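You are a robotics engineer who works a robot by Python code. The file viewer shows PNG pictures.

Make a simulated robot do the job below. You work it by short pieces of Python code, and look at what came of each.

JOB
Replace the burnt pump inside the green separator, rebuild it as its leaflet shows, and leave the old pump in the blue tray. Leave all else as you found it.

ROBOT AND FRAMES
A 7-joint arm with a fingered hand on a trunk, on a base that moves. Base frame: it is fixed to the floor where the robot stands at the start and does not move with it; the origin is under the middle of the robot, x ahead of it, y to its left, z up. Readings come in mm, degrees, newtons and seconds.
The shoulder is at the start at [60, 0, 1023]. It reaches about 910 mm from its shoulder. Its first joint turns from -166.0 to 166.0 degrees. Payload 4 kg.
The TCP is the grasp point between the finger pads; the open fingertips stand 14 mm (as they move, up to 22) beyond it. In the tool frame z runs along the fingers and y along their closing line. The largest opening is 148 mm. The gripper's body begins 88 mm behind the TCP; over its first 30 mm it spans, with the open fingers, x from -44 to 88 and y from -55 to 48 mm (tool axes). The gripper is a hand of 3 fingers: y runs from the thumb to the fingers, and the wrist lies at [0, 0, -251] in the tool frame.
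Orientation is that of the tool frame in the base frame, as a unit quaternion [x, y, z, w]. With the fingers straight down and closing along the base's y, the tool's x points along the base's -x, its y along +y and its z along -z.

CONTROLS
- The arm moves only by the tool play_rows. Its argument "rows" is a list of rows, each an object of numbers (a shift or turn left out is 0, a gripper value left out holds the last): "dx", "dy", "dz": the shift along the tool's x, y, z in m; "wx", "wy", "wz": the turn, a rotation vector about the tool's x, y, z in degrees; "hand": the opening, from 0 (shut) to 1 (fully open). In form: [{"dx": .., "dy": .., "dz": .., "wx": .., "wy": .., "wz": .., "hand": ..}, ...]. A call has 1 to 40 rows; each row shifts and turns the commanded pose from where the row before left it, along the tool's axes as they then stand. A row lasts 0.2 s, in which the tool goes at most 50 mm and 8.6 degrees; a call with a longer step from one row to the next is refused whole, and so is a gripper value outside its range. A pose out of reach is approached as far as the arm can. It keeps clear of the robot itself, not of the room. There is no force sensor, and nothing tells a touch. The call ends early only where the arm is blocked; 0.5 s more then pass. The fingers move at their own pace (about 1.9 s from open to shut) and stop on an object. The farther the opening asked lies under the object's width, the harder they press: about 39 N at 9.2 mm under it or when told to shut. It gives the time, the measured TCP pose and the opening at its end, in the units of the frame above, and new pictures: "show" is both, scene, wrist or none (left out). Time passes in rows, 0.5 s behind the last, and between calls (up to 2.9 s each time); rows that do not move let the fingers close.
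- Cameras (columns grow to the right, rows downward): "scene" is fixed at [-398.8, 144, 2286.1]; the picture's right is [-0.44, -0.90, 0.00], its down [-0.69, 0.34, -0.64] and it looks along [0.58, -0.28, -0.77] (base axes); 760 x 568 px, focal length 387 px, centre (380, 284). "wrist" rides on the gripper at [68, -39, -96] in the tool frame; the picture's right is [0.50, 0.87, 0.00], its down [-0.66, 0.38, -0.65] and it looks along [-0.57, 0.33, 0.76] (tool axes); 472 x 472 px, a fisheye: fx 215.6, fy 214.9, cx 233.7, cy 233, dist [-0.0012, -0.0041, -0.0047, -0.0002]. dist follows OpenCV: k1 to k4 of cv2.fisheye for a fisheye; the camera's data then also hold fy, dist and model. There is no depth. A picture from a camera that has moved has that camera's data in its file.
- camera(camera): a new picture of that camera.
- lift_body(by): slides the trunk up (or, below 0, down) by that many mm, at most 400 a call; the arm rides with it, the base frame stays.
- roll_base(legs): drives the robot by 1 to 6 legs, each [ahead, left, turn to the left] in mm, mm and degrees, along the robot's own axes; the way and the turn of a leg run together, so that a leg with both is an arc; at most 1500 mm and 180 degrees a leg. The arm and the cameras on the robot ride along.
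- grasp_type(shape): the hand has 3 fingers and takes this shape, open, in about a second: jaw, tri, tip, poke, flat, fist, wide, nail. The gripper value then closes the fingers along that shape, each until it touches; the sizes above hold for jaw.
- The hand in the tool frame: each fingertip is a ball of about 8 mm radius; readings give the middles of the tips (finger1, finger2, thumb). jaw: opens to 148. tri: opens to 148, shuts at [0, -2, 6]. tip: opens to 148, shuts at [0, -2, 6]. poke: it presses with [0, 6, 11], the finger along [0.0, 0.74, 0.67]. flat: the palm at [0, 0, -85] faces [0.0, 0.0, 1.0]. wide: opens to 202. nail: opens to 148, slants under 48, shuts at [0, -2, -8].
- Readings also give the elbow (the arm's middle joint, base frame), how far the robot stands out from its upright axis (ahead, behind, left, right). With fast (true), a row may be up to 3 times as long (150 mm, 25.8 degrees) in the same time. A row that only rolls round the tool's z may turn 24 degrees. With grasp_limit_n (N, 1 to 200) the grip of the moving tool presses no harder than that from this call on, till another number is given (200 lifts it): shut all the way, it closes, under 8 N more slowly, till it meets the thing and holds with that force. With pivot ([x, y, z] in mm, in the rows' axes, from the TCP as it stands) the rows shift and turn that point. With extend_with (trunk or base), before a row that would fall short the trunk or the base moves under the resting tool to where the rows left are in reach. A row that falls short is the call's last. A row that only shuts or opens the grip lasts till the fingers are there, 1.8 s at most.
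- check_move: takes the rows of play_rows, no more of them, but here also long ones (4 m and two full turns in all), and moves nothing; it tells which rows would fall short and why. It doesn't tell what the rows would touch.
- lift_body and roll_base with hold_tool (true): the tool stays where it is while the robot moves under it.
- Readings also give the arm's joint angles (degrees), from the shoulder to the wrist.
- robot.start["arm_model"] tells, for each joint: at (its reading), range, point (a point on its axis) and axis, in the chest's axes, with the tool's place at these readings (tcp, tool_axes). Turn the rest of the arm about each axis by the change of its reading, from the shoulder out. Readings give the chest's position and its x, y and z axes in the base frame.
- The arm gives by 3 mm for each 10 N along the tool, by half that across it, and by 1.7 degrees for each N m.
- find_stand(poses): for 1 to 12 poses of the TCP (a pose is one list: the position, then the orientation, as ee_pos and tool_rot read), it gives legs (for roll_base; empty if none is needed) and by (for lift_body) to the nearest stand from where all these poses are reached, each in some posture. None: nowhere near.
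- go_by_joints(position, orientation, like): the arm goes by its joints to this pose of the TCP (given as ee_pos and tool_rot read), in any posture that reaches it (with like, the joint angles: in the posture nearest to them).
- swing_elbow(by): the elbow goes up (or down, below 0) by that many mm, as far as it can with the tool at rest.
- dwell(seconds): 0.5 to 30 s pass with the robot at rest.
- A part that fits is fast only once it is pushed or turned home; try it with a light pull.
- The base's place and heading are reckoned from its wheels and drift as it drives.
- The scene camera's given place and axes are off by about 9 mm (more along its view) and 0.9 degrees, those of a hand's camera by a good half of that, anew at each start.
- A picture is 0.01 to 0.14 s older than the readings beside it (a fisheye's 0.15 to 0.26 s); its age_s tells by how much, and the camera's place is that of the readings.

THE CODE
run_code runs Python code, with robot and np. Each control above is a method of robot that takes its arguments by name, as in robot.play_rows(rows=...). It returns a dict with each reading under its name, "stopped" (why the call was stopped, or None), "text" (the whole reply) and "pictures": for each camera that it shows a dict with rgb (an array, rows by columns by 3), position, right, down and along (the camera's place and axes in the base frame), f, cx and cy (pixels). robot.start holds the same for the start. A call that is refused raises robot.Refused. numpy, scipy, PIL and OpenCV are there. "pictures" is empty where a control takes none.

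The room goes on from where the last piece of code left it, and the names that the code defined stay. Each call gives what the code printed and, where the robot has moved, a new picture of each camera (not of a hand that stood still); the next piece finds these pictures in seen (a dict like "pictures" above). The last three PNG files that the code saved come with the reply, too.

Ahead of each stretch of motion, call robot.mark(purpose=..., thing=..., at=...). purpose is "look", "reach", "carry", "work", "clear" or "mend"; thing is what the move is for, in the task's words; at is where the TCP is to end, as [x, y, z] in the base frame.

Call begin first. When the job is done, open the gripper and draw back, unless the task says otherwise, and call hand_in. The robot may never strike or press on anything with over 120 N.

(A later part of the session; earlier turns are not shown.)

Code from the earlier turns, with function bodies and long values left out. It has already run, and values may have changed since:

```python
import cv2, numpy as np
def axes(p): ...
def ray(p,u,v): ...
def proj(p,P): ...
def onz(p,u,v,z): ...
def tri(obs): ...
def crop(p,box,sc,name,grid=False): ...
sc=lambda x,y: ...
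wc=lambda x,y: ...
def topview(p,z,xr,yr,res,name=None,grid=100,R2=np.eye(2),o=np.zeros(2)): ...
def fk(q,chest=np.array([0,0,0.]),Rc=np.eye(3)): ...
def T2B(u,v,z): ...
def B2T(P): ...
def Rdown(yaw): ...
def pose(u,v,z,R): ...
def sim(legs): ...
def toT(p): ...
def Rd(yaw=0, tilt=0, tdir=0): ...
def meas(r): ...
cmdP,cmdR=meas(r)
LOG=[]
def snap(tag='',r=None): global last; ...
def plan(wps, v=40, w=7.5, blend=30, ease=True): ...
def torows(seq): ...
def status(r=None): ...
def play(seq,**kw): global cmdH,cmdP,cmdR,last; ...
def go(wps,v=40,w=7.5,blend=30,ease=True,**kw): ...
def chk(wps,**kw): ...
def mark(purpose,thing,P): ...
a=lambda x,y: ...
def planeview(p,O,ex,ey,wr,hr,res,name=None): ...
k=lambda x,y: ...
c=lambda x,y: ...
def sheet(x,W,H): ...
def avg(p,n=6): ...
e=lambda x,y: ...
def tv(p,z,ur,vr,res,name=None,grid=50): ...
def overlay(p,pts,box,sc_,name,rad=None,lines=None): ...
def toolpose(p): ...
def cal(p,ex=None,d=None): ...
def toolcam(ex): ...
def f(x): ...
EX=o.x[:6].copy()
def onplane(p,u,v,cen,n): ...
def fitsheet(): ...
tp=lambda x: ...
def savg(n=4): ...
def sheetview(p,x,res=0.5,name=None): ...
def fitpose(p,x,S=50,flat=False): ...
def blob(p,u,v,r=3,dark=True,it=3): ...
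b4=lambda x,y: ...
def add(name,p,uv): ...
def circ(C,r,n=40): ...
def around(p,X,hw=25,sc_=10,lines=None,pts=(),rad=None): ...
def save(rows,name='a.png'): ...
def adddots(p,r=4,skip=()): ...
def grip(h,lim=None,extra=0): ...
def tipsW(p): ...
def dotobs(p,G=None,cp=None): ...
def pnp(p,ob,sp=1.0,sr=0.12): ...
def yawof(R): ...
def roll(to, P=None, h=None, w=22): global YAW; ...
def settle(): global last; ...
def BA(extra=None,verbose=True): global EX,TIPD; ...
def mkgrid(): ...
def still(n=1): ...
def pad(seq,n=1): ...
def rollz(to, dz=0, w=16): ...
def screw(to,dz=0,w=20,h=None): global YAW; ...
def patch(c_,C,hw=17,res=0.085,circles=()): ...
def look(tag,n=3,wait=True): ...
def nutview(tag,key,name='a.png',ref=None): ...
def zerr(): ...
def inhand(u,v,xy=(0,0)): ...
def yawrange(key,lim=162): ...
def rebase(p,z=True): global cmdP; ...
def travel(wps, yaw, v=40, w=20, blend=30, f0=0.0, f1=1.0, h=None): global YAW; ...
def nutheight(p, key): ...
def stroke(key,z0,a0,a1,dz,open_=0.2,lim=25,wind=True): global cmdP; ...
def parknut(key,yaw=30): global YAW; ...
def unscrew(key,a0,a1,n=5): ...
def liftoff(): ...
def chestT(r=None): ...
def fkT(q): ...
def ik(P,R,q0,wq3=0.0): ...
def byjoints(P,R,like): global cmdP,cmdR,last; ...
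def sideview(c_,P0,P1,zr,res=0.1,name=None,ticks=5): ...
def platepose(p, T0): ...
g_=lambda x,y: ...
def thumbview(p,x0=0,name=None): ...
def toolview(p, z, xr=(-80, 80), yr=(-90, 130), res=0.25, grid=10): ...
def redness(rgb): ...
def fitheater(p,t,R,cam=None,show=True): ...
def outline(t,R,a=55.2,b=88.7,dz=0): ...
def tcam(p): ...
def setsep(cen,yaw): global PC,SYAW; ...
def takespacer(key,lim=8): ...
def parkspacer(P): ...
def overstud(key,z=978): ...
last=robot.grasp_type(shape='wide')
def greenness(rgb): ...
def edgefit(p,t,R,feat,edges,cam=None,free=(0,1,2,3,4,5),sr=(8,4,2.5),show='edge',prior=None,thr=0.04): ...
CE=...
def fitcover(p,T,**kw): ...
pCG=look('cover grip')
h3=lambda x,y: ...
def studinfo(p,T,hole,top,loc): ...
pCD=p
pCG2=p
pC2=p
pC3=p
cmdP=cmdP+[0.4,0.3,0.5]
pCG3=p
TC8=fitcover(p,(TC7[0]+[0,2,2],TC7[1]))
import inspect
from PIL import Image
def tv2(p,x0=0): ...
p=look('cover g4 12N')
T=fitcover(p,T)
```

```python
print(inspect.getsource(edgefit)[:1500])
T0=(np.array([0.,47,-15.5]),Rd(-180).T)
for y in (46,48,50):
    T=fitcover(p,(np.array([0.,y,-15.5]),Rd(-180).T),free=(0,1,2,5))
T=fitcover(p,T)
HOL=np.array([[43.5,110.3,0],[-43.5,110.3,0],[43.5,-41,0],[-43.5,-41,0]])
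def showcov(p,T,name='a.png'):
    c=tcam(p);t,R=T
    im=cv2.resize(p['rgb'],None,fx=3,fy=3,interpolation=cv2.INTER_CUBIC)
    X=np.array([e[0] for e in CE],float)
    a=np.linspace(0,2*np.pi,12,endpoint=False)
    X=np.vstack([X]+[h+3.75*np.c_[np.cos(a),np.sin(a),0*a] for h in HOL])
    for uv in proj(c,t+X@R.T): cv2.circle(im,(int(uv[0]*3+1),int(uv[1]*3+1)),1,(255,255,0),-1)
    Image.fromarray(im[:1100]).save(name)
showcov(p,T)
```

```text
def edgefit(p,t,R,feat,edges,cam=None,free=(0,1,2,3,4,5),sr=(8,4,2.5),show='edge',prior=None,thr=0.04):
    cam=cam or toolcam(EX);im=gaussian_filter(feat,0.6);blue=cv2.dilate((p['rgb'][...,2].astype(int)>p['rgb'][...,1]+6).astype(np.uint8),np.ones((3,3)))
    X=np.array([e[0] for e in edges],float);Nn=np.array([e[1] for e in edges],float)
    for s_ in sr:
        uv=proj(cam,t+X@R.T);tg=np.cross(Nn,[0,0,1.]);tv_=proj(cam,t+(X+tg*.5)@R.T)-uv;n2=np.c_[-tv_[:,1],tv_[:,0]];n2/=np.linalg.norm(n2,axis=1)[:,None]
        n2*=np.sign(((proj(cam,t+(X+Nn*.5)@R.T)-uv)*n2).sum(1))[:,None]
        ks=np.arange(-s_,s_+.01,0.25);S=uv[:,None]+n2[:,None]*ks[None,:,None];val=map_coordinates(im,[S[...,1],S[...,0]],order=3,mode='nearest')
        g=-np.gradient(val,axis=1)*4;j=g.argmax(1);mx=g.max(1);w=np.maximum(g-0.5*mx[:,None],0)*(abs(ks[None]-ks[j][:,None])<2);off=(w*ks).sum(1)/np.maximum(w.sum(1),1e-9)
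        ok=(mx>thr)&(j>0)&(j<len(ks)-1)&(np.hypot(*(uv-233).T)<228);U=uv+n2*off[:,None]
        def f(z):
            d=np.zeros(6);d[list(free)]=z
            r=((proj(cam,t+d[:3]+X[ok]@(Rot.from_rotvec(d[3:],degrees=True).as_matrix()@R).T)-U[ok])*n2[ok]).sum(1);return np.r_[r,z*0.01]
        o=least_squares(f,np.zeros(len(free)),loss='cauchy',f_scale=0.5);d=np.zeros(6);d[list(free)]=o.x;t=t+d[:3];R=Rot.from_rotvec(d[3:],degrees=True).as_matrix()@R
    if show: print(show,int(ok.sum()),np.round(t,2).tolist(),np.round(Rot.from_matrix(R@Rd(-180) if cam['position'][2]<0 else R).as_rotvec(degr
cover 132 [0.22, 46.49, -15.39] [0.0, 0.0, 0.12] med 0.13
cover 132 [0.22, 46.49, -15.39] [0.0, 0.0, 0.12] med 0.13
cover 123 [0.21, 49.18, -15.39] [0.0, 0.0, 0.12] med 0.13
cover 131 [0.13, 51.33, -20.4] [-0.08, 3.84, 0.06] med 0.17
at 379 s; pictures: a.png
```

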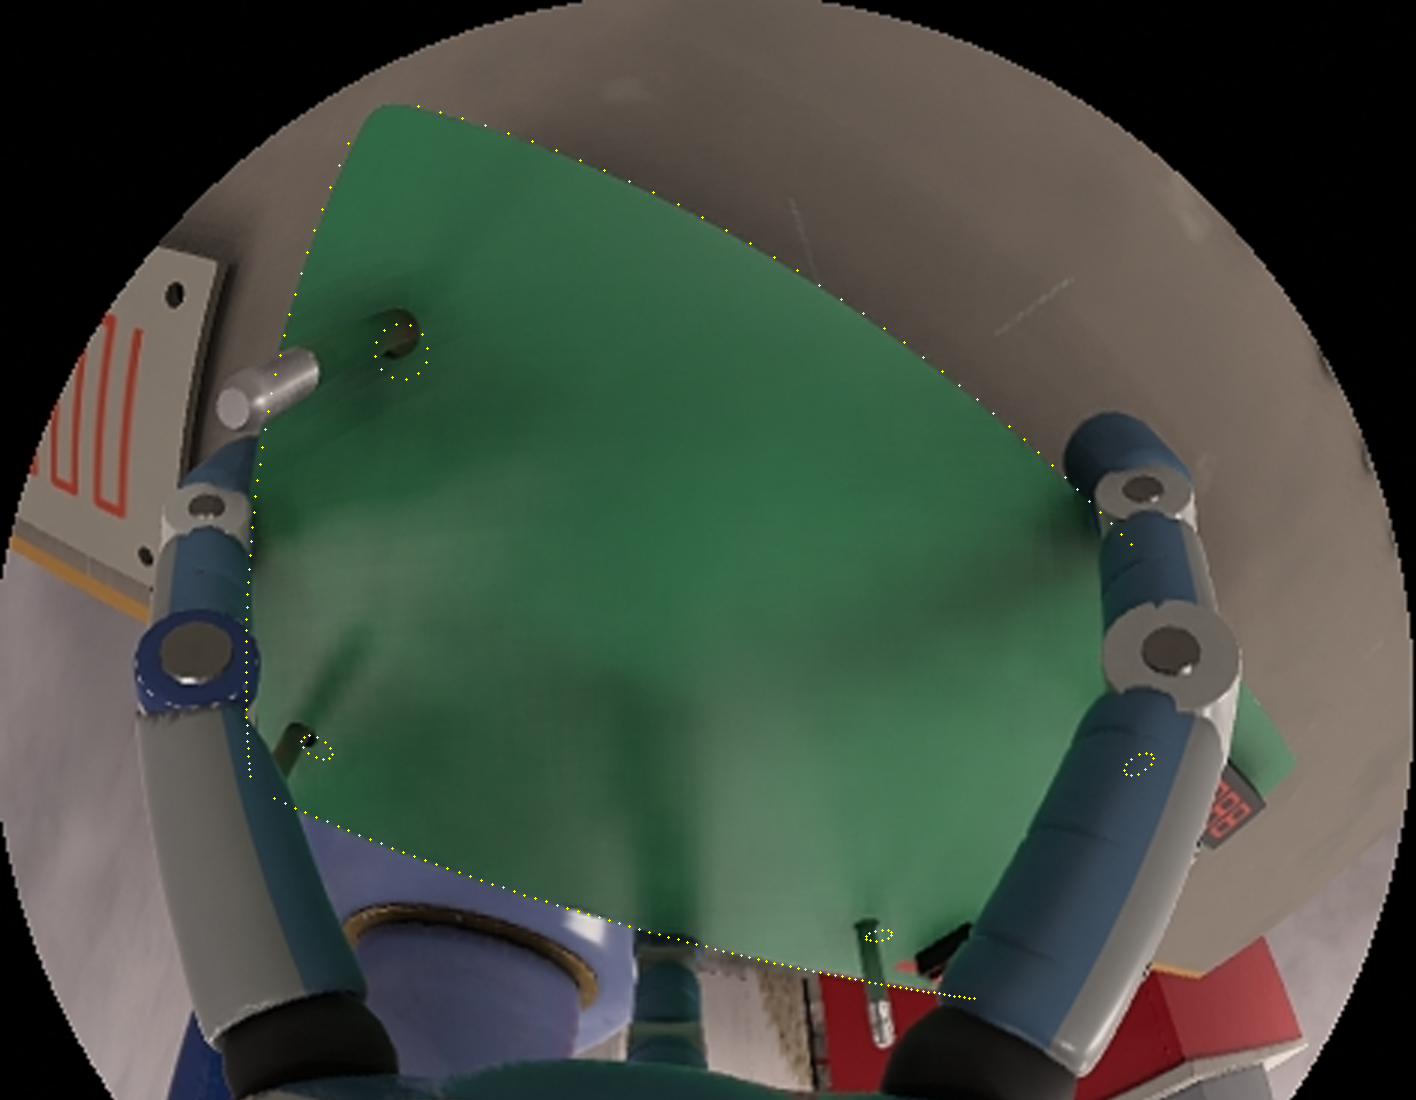

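```python
def cst(tag,T,free=(0,1,2,3,5)):
    p=look(tag); T=fitcover(p,T,free=free); c=cal(p); print('   tips',last['fingertips'],'world',np.round(c['P']+c['R']@T[0],1)); return p,T
T=(np.array([0.22,46.5,-15.4]),Rd(-180).T)
play([(np.array([803.5,127.5,905.5]),cmdR,0),(np.array([803.5,129,905.5]),cmdR,0),(np.array([803.5,130,905.5]),cmdR,0)],grasp_limit_n=200)
print(last['fingertips'])
p,T=cst('cover g4 39N',(np.array([0.22,50.,-14]),Rd(-180).T)); showcov(p,T)
```

```text
t 380.2 P [802.2 133.1 907.1] err [-1.3  3.1  1.6] rot err [0.26, 0.2, 0.28] w 160.9 q [-51.0, 2.5, -46.6, 132.4, 3.1, 46.1, 91.9] chestz 1021.5 stopped None
[[79.0, 38.9, -0.5], [-82.3, 41.4, -2.3], [-0.3, -82.0, 4.1]]
cover 141 [-0.32, 51.77, -14.32] [-0.67, 0.0, 0.24] med 0.16
   tips [[79.6, 39.5, 0.4], [-80.7, 42.1, -1.9], [-0.3, -82.0, 4.1]] world [802.2  80.6 921.5]
at 381 s; pictures: scene, wrist, a.png
```

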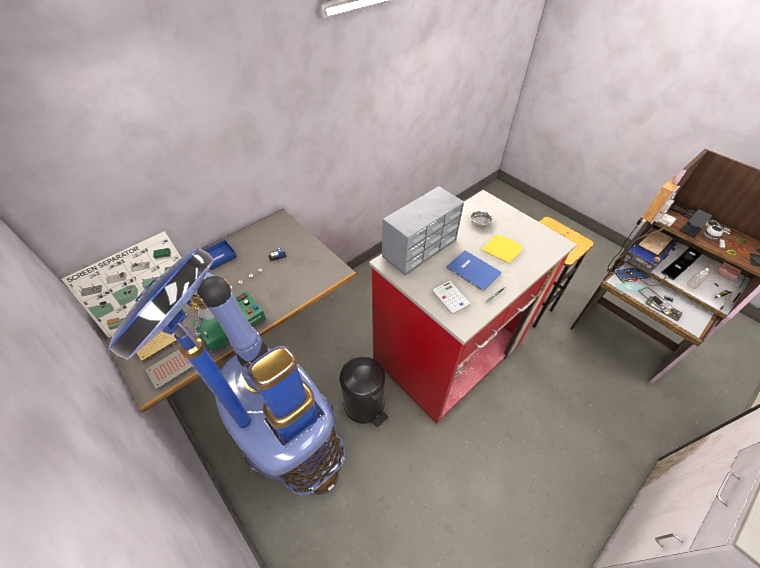

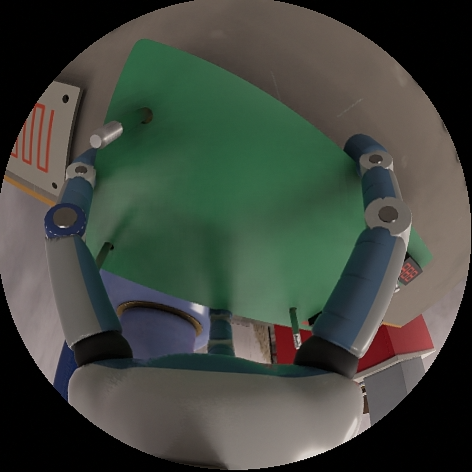

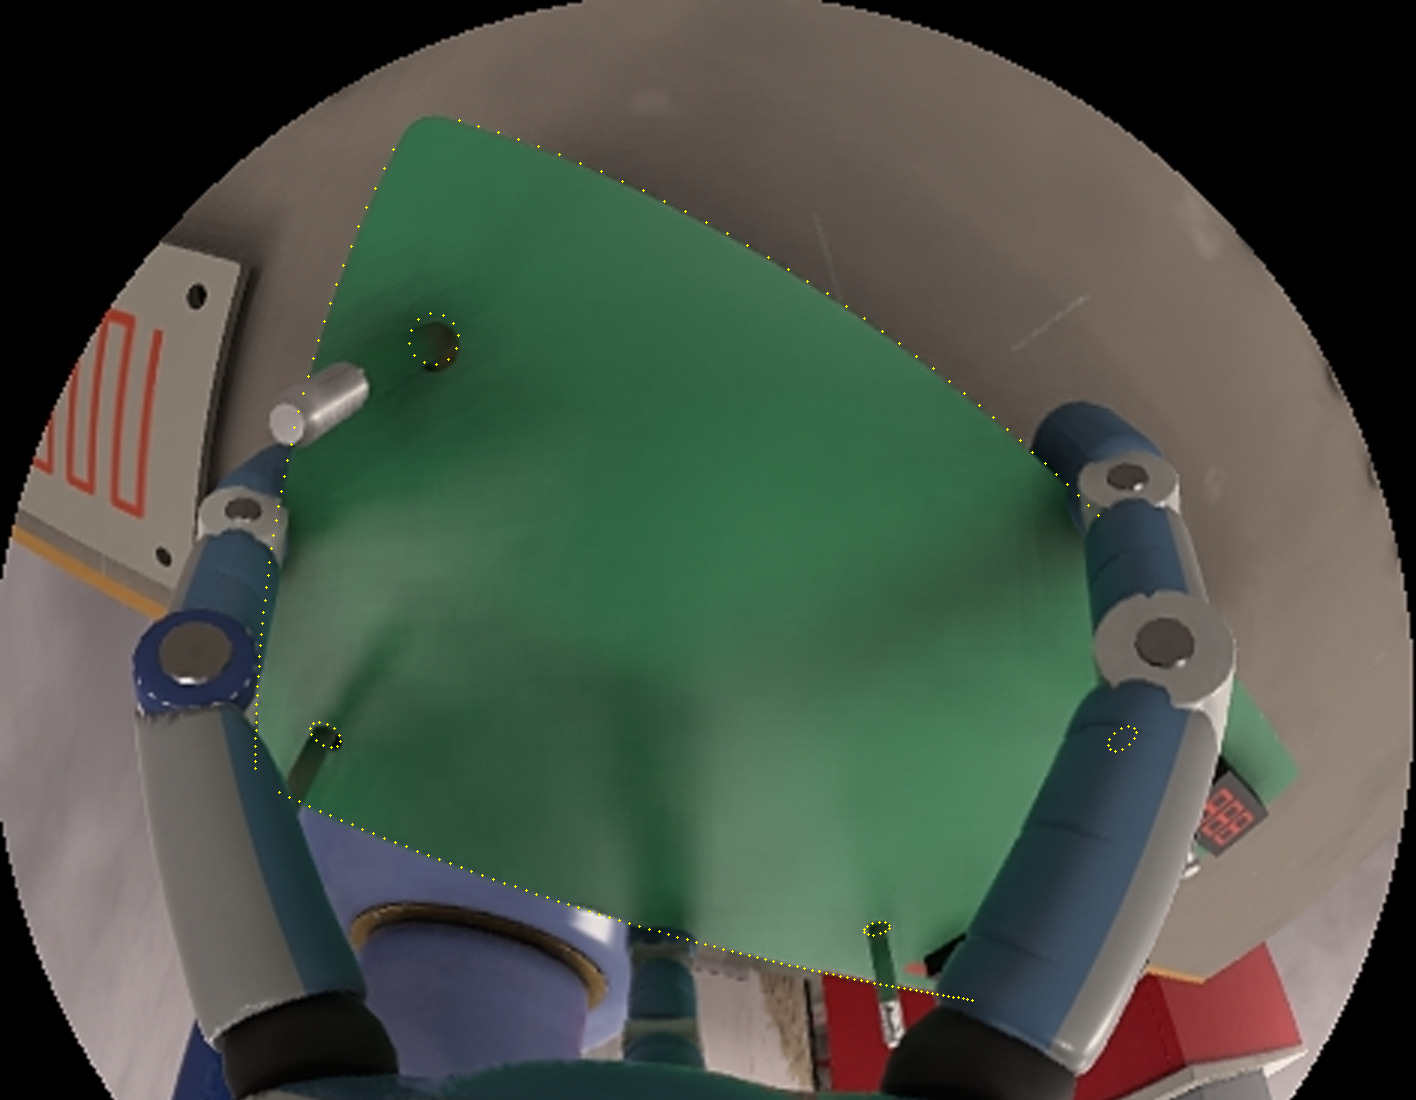

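```python
mark('carry','cover',(803,134,919))
play([(np.array(x,float),cmdR,0) for x in [(803.3,132,905.5),(803,134,906),(803,134.5,909),(803,134.5,914),(803,134.5,919)]])
print(last['fingertips'])
p,T=cst('cover g4 up',(np.array([-0.3,53.,-12]),T[1])); showcov(p,T)
p,T=cst('cover g4 up b',T)
```

```text
t 382.2 P [802.3 134.2 918.5] err [-0.7 -0.3 -0.5] rot err [0.47, 0.05, 0.28] w 159.9 q [-51.6, 0.4, -46.0, 131.7, 1.0, 48.0, 94.5] chestz 1022.7 stopped None
[[78.4, 41.4, -1.0], [-80.7, 42.1, -1.9], [-0.7, -80.1, 3.3]]
cover 145 [-0.17, 53.03, -12.53] [-0.48, 0.0, 0.16] med 0.15
   tips [[78.7, 42.2, -1.2], [-81.0, 43.5, -1.9], [-0.7, -80.1, 3.3]] world [801.9  82.  932. ]
cover 146 [-0.08, 53.09, -12.4] [-0.59, 0.0, 0.14] med 0.16
   tips [[78.7, 42.2, -1.2], [-81.0, 43.5, -1.9], [-0.7, -80.1, 3.3]] world [802.3  82.  930.8]
at 383 s; pictures: scene, wrist, a.png
```

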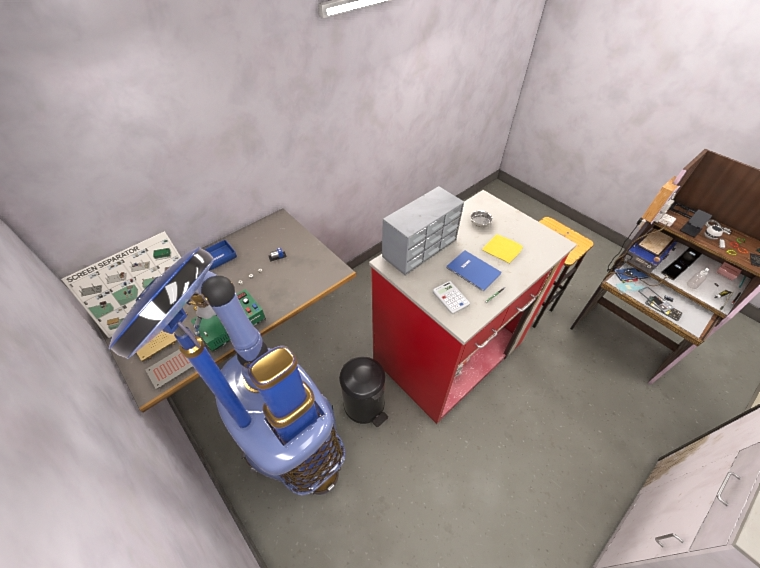

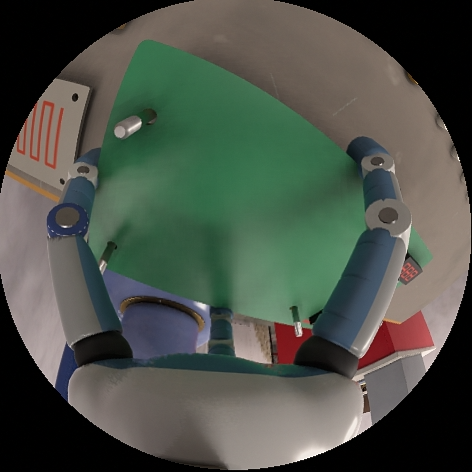

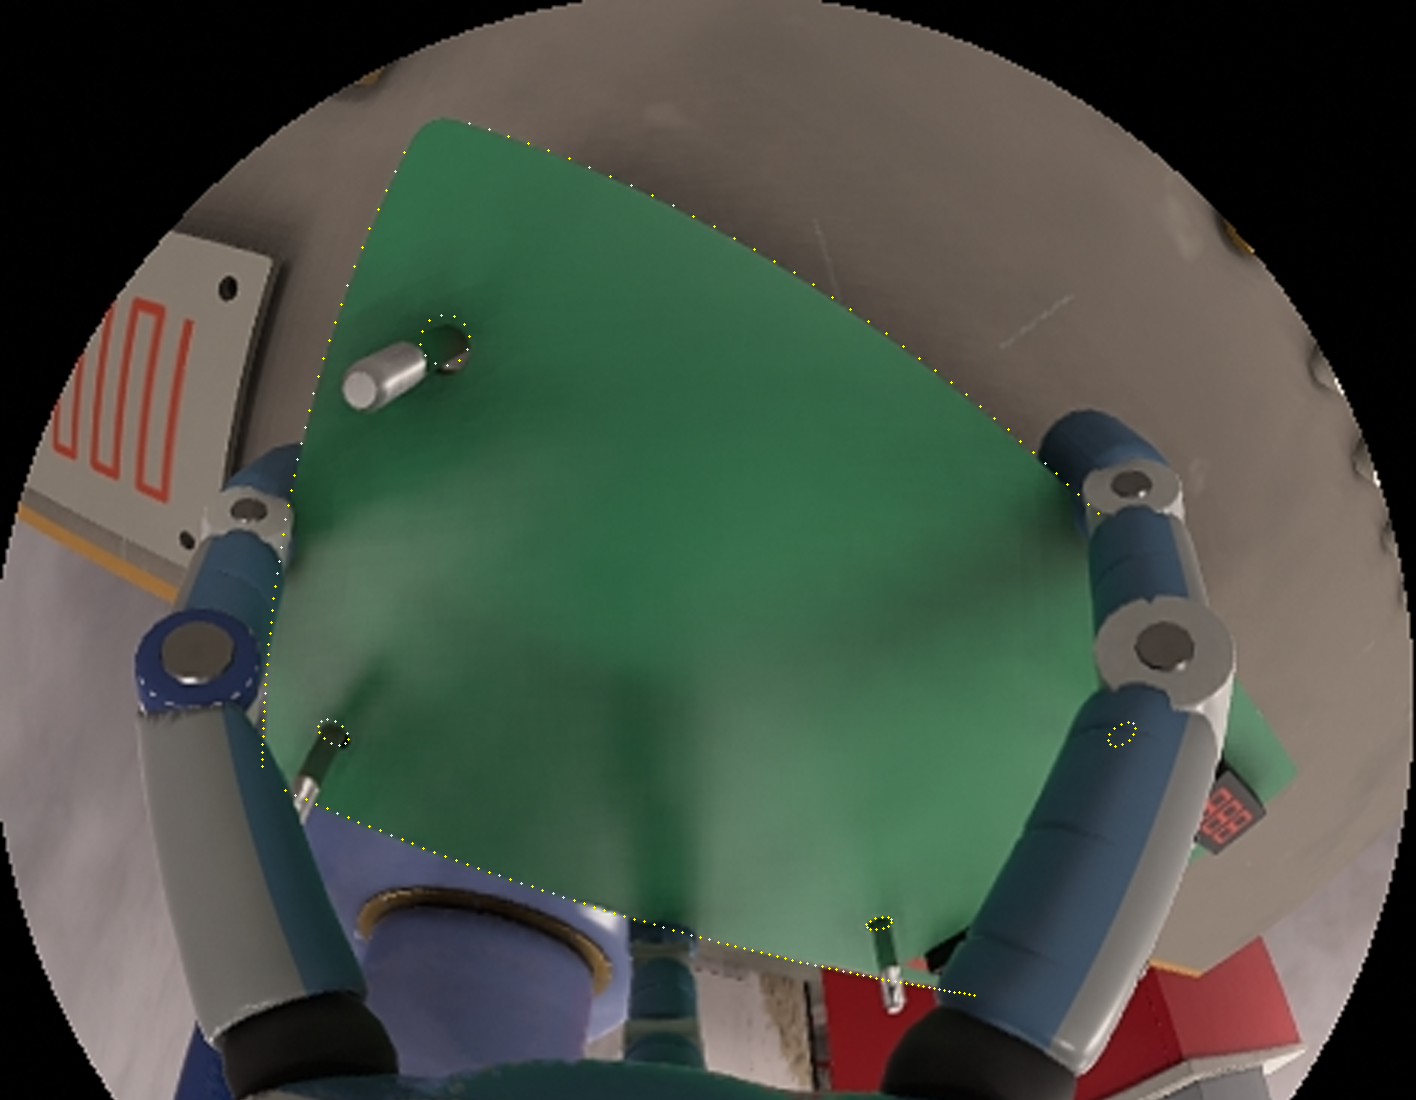

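```python
mark('carry','cover',(803,134.5,1034))
zs=[925,933,942,952,965,981,998,1014,1027,1034]
play([(np.array([803,134.5,z],float),cmdR,0) for z in zs])
print(last['fingertips'])
p,T=cst('cover high',T); showcov(p,T)
seq=plan([((803,-162,1034),),((803,-162,925),)],v=35,blend=25)
print(robot.check_move(rows=torows(seq))['text'])
```

```text
t 385.8 P [ 800.8  135.  1034.2] err [-2.2  0.5  0.2] rot err [0.13, 0.1, -0.19] w 166.5 q [-56.6, -12.7, -43.7, 118.5, -9.0, 70.9, 106.7] chestz 1023.2 stopped None
[[78.7, 42.2, -1.2], [-81.0, 42.5, -1.5], [-0.7, -80.1, 3.3]]
cover 149 [-0.18, 53.28, -11.42] [-0.15, -0.0, 0.15] med 0.18
   tips [[78.7, 42.2, -1.2], [-81.0, 42.5, -1.5], [-0.7, -80.1, 3.3]] world [ 800.6   81.3 1045.2]
every row is in reach
fingertips at the last pose, as now bent (base frame): [[905.0, 42.0, 926.0], [751.0, -1.0, 926.0], [796.0, 138.0, 921.0]]
at 386 s; pictures: scene, wrist, a.png
```

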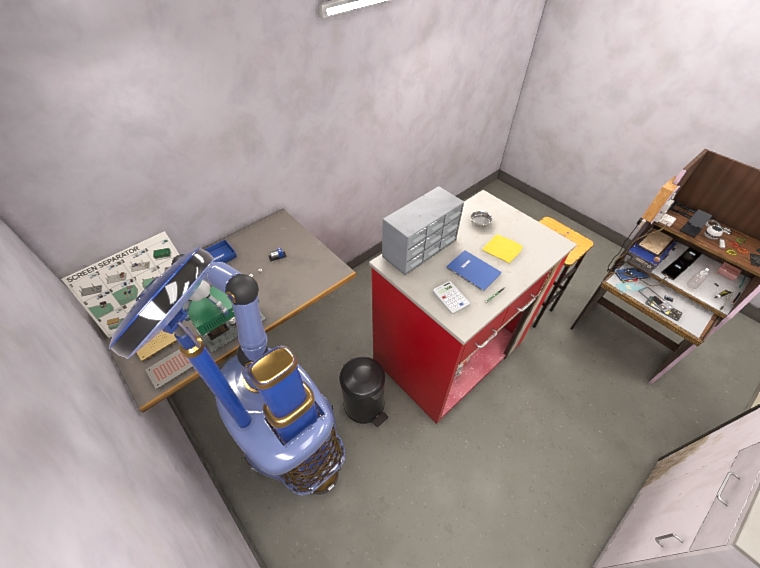

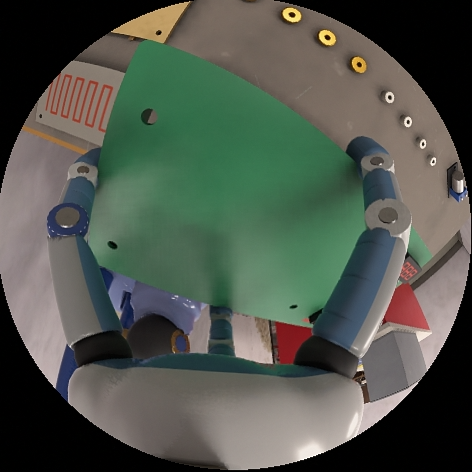

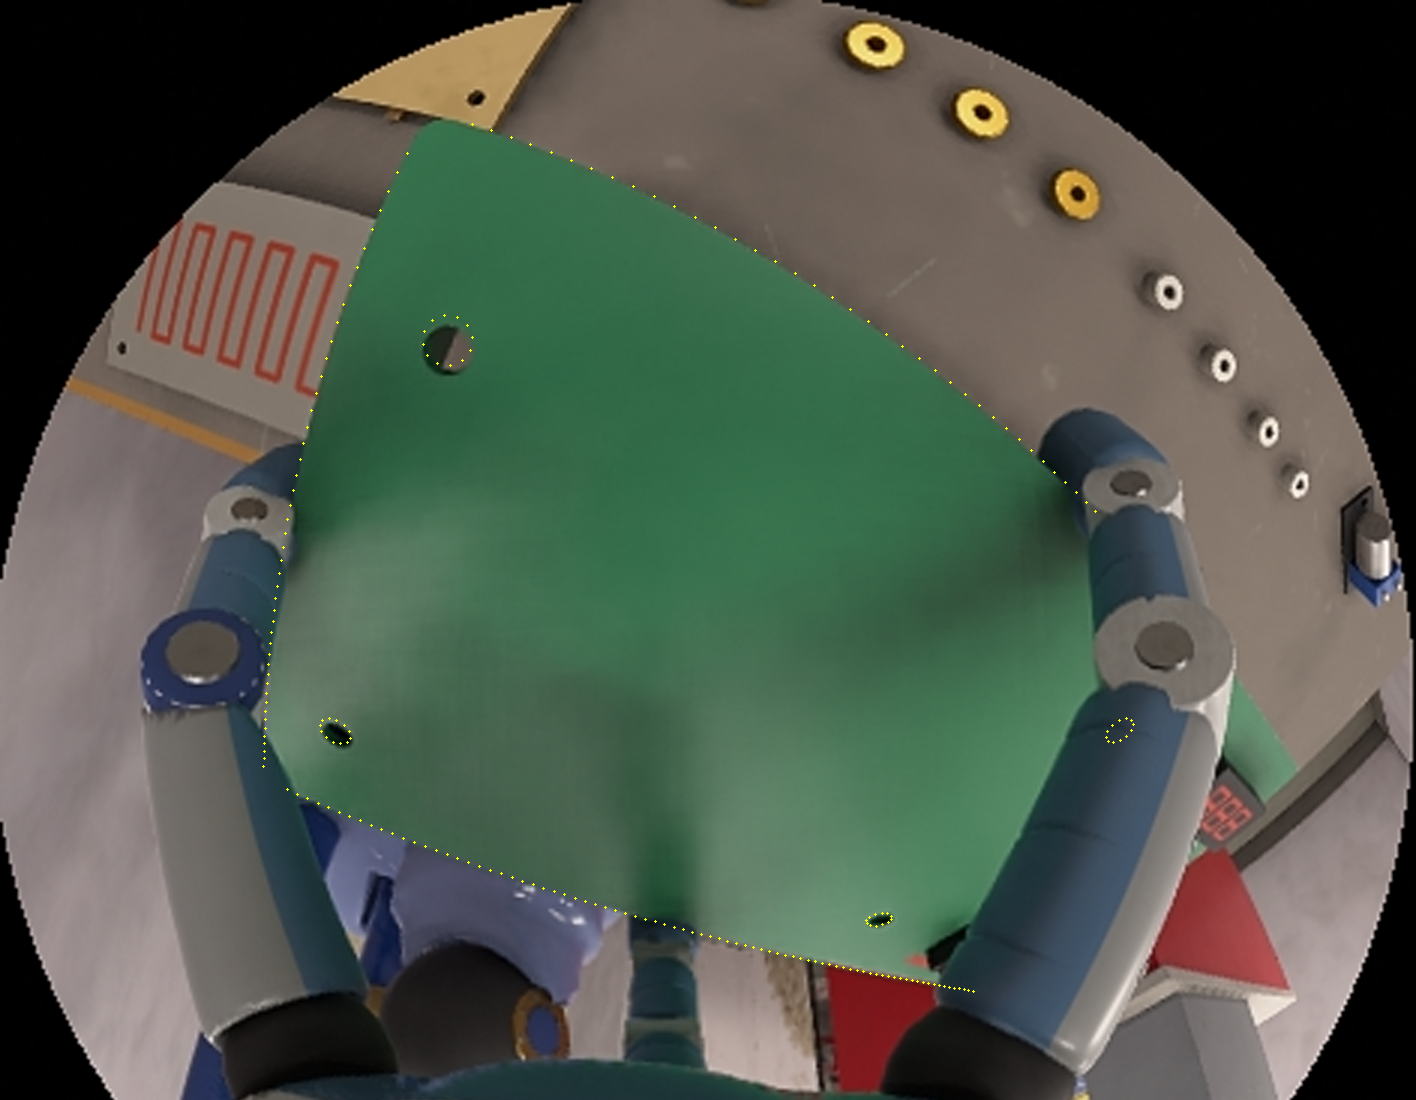

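```python
mark('carry','cover',(803,-162,910))
seq=plan([((803,-162,1034),),((803,-162,922),)],v=35,blend=30)
seq+=[(np.array([803,-162,z],float),cmdR,0) for z in (915,911,909.5)]
play(seq)
print(last['fingertips'])
p,T=cst('cover parked',(T[0]+[0,0,1],T[1])); showcov(p,T)
```

```text
t 390.0 P [ 801.2 -161.8  909.7] err [-1.8  0.2  0.2] rot err [-0.02, -0.11, -0.07] w 159.6 q [-86.2, -30.4, -113.8, 113.4, -33.1, 58.0, 78.3] chestz 1021.7 stopped None
[[79.2, 40.7, -1.1], [-81.0, 42.5, -1.5], [-0.7, -80.1, 3.3]]
cover 154 [0.23, 53.51, -10.32] [0.34, -0.0, -0.08] med 0.21
   tips [[79.2, 40.7, -1.1], [-81.0, 42.5, -1.5], [0.5, -79.1, 4.7]] world [ 802.2 -214.6  919.7]
at 390 s; pictures: scene, wrist, a.png
```

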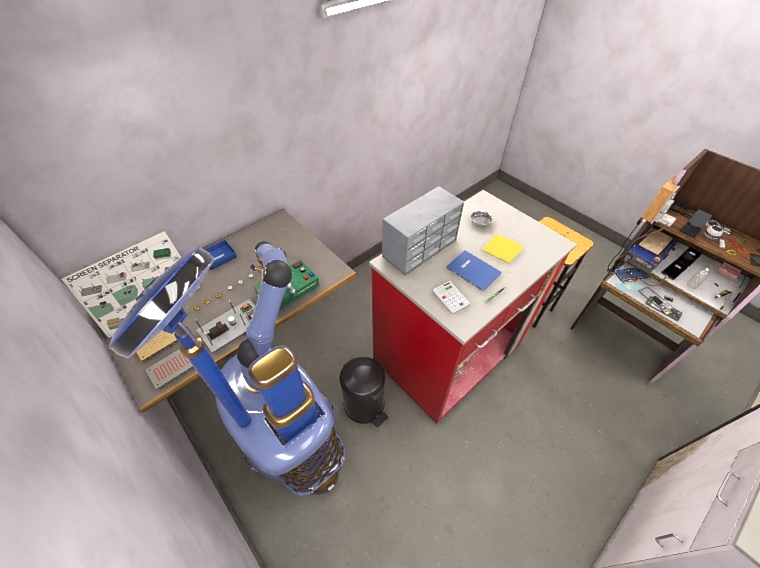

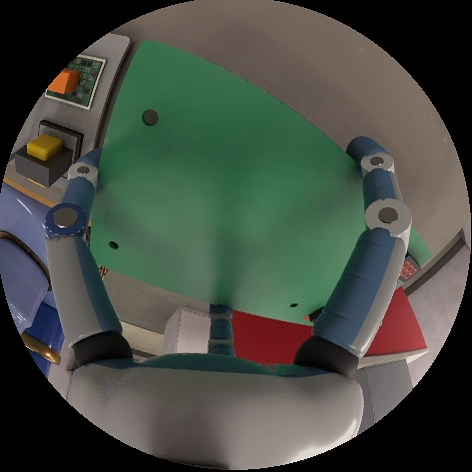

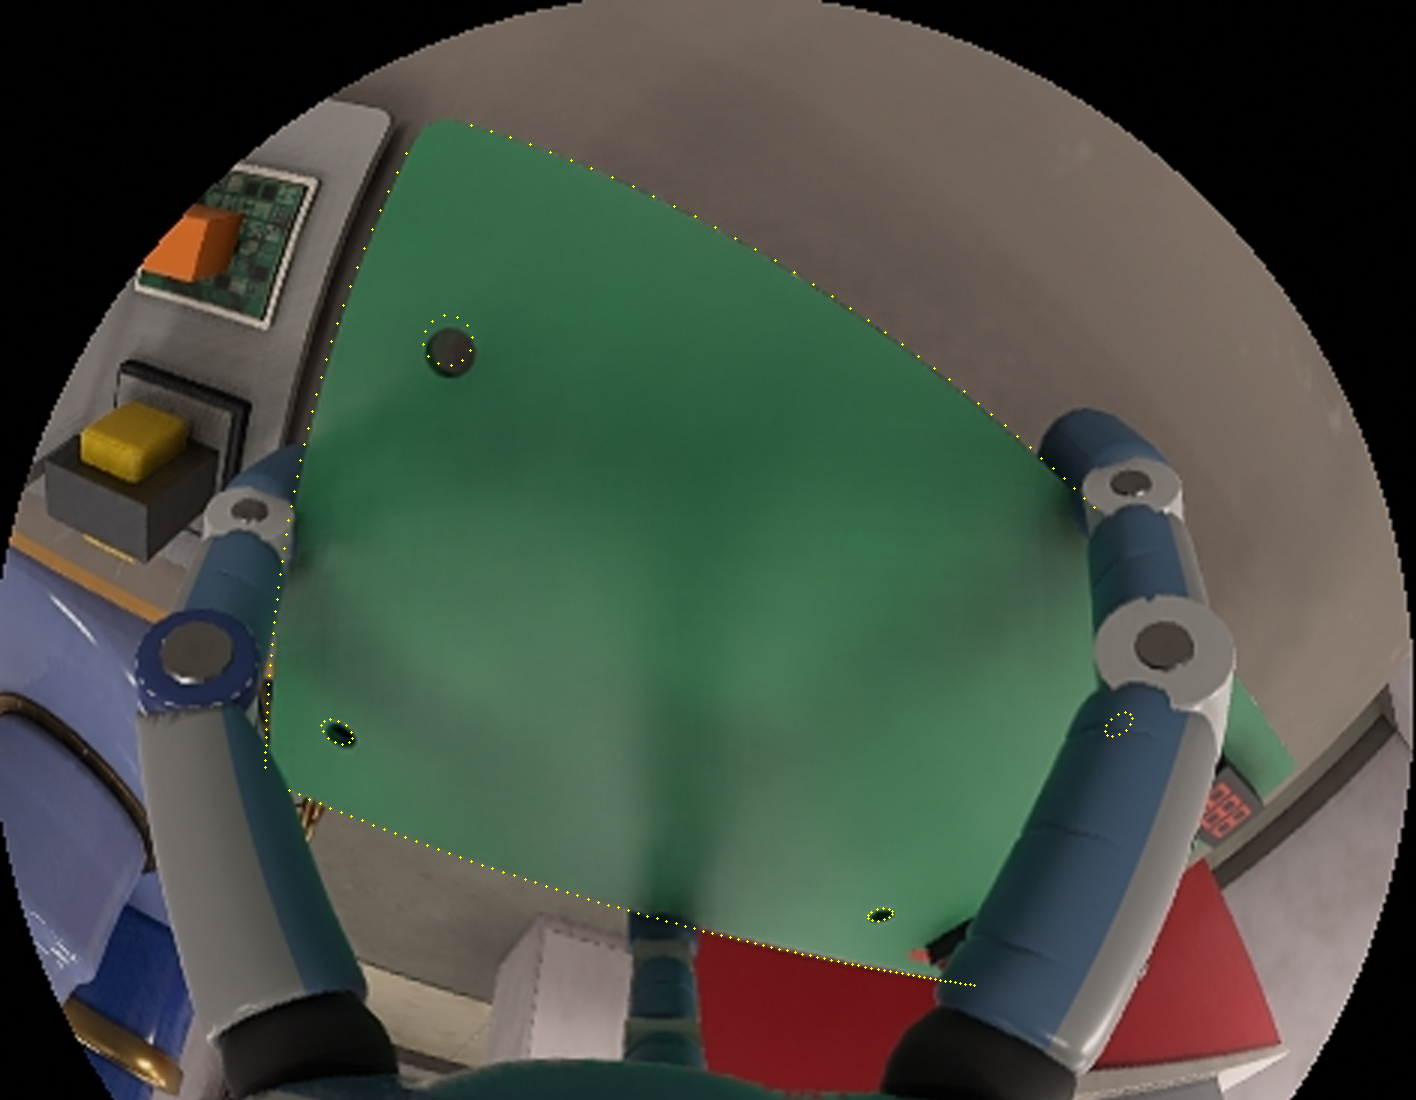

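```python
for z in (904,899,894):
    play([((cmdP+np.array([803,-162,z]))/2,cmdR,0),(np.array([803,-162,z],float),cmdR,0)])
    p,T=cst('cover parked',T); c=cal(p); zt=(c['P']+c['R']@T[0])[2]
    if zt-z>12.0: break
showcov(p,T)
```

```text
t 391.4 P [ 802.3 -161.3  904.5] err [-0.7  0.7  0.5] rot err [-0.02, -0.11, -0.07] w 159.9 q [-86.8, -31.0, -114.4, 113.7, -33.8, 57.4, 78.8] chestz 1021.7 stopped None
cover 153 [0.21, 53.6, -10.31] [0.35, -0.0, -0.07] med 0.2
   tips [[78.9, 42.1, -1.4], [-81.0, 42.5, -1.5], [0.5, -79.1, 4.7]] world [ 803.  -215.4  913.2]
t 392.8 P [ 802.3 -161.6  900.5] err [-0.7  0.4  1.5] rot err [-0.5, 0.53, -0.07] w 160.1 q [-87.8, -31.3, -115.2, 113.7, -34.6, 57.4, 79.6] chestz 1021.8 stopped None
cover 154 [0.22, 54.23, -11.35] [0.06, -0.0, -0.06] med 0.2
   tips [[78.9, 42.1, -1.4], [-81.0, 42.5, -1.5], [0.1, -78.9, 5.1]] world [ 803.  -215.6  912.6]
at 393 s; pictures: scene, wrist, a.png
```

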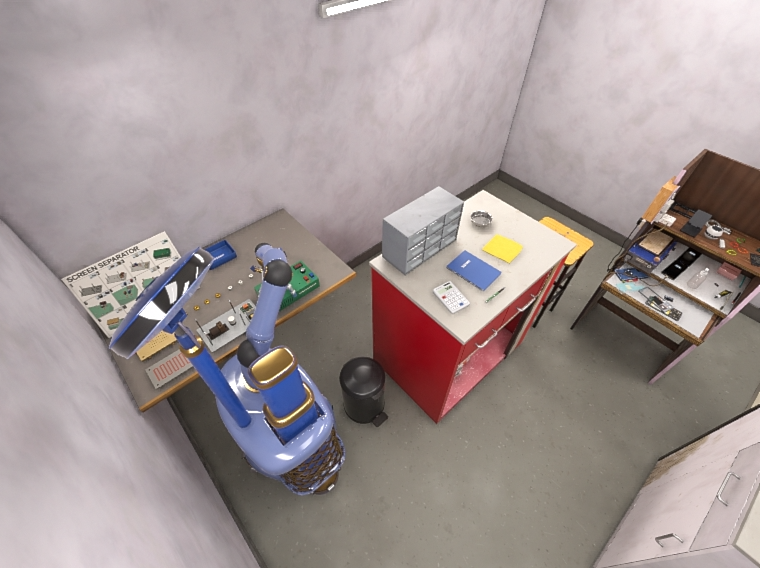

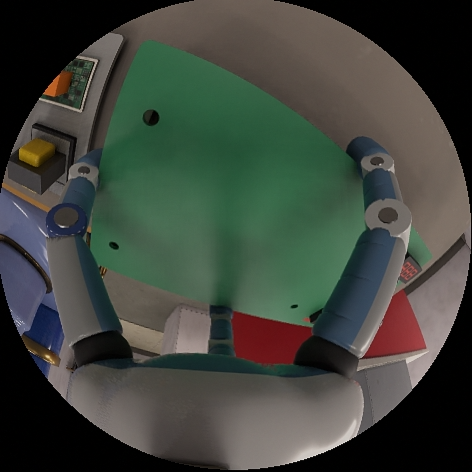

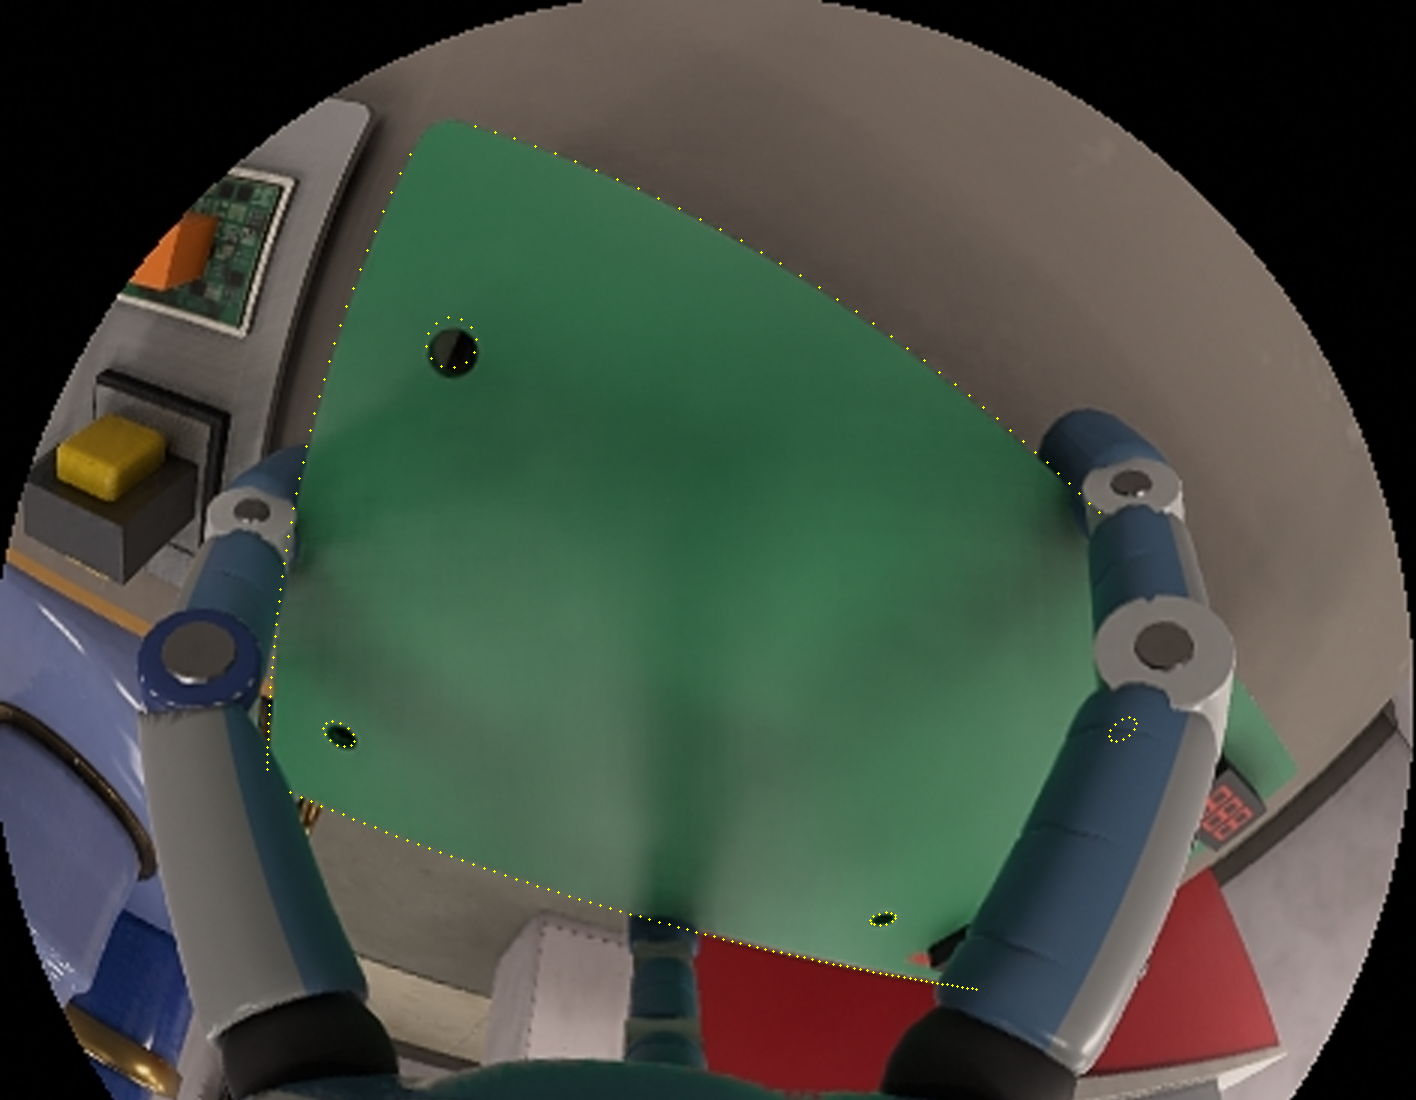

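```python
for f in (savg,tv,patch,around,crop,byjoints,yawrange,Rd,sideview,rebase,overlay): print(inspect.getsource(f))
S=savg()
print(type(S))
```

```text
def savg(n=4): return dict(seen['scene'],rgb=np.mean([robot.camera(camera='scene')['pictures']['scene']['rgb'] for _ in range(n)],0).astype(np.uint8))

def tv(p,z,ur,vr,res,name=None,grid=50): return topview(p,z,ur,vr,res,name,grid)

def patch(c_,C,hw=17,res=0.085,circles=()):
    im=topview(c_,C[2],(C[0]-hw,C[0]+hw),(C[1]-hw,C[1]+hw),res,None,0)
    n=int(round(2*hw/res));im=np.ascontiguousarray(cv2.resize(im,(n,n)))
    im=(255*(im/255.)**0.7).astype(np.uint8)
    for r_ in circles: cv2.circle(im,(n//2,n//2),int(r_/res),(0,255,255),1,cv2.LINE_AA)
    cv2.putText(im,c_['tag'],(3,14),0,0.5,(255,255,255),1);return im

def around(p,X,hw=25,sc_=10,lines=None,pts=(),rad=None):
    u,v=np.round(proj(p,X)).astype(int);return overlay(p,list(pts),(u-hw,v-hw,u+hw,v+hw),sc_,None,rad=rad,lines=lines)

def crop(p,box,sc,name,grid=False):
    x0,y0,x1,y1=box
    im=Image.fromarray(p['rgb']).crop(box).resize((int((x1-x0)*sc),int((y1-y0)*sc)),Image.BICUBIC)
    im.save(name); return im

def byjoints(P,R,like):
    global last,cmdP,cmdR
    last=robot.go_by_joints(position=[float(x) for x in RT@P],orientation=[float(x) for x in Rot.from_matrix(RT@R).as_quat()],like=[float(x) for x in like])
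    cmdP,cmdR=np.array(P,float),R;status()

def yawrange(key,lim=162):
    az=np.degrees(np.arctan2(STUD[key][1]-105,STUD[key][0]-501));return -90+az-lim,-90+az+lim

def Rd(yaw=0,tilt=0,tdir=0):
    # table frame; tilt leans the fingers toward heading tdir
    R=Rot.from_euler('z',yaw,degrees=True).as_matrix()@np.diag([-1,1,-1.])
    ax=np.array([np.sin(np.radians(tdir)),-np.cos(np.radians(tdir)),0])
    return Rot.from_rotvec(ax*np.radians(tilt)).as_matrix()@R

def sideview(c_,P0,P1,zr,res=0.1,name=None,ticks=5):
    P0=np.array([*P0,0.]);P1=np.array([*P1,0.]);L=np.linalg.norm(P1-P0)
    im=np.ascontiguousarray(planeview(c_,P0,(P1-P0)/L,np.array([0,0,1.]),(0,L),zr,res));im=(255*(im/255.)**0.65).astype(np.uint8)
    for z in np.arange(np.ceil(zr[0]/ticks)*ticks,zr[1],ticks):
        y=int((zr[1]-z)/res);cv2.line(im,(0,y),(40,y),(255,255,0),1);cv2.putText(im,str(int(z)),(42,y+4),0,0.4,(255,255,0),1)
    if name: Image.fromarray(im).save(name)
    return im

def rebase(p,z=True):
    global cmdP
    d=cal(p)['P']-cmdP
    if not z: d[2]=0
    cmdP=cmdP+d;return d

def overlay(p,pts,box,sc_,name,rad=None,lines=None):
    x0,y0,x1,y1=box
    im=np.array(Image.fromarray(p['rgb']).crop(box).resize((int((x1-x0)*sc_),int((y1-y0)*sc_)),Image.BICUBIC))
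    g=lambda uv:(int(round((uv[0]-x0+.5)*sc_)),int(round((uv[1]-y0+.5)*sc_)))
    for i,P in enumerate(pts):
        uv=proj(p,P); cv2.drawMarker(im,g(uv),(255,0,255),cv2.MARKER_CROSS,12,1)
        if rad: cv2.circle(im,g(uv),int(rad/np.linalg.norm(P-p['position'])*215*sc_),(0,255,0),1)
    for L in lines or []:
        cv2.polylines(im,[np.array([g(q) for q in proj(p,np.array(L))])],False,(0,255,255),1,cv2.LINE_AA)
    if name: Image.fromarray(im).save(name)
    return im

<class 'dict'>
at 393 s; pictures: none, as the robot has not moved
```

```python
S4=savg(8); S4T=toT(S4)
a=np.array(crop(S4,(180,230,310,370),7,'x.png'))
b=tv(S4T,880,(700,920),(-70,240),0.35)
save([[a,np.ascontiguousarray(b)]],'a.png')
Image.fromarray(LOG[1]['rgb']).resize((1416,1416),Image.BICUBIC).save('b.png')
```

```text
Traceback (most recent call last):
  File "code110", line 4, in <module>
    save([[a,np.ascontiguousarray(b)]],'a.png')
    ~~~~^^^^^^^^^^^^^^^^^^^^^^^^^^^^^^^^^^^^^^^
  File "code25", line 7, in save
    Image.fromarray(np.vstack([np.hstack(r) for r in rows])).save(name)
                               ~~~~~~~~~^^^
ValueError: all the input array dimensions except for the concatenation axis must match exactly, but along dimension 0, the array at index 0 has size 980 and the array at index 1 has size 629
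at 393 s; pictures: x.png
```

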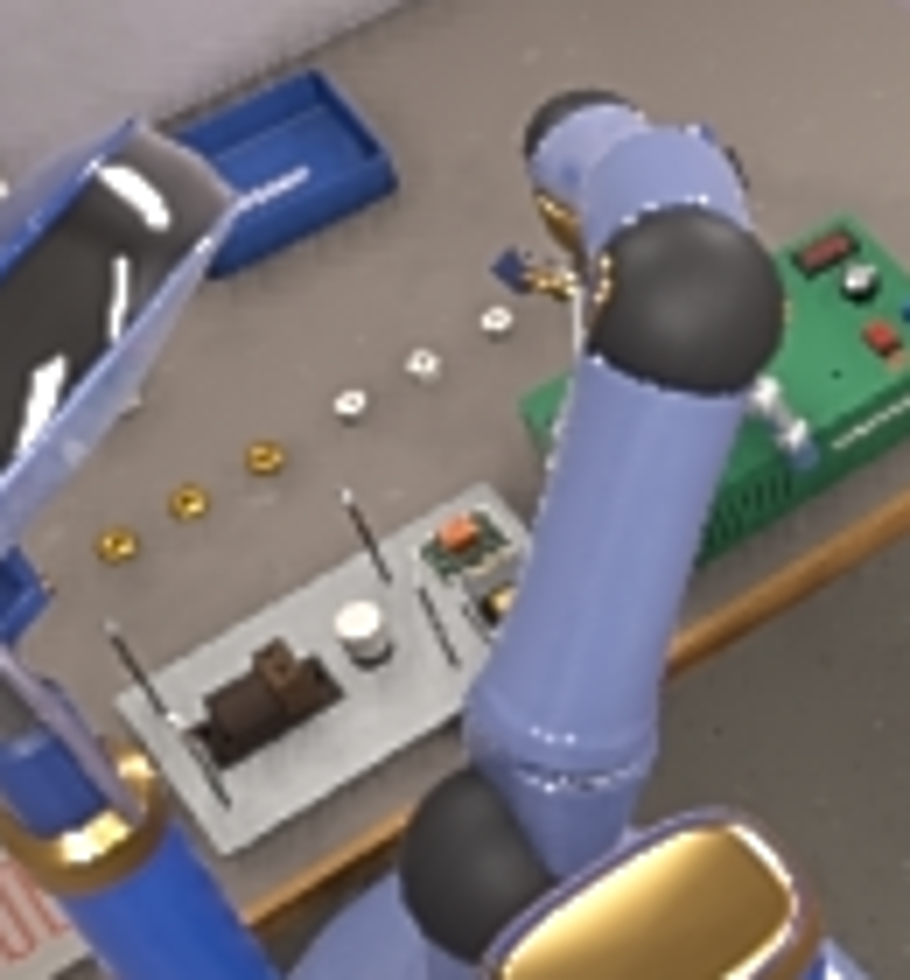

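```python
b=tv(S4T,862,(700,920),(-70,240),0.3,'a.png',grid=20)
Image.fromarray(LOG[1]['rgb']).resize((1416,1416),Image.BICUBIC).save('b.png')
px=lambda x,y:np.array([180+x/7-.5,230+y/7-.5])
for n,(x,y),z in [('BLtop',(110,623),958.5),('BRtop',(346,495),958.5),('FLtop',(174,718),958.5),('FLbase',(229,805),860),('BRbase',(389,581),860),('FRbase',(456,663),860),('footL',(219,768),863),('footR',(344,692),863),('footRb',(320,655),863),('filter',(359,619),895)]:
    print(n,np.round(onz(S4T,px(x,y),z),1))
```

```text
Traceback (most recent call last):
  File "code111", line 5, in <module>
    print(n,np.round(onz(S4T,px(x,y),z),1))
                     ~~~^^^^^^^^^^^^^^^
TypeError: onz() missing 1 required positional argument: 'z'
at 393 s; pictures: a.png, b.png
```

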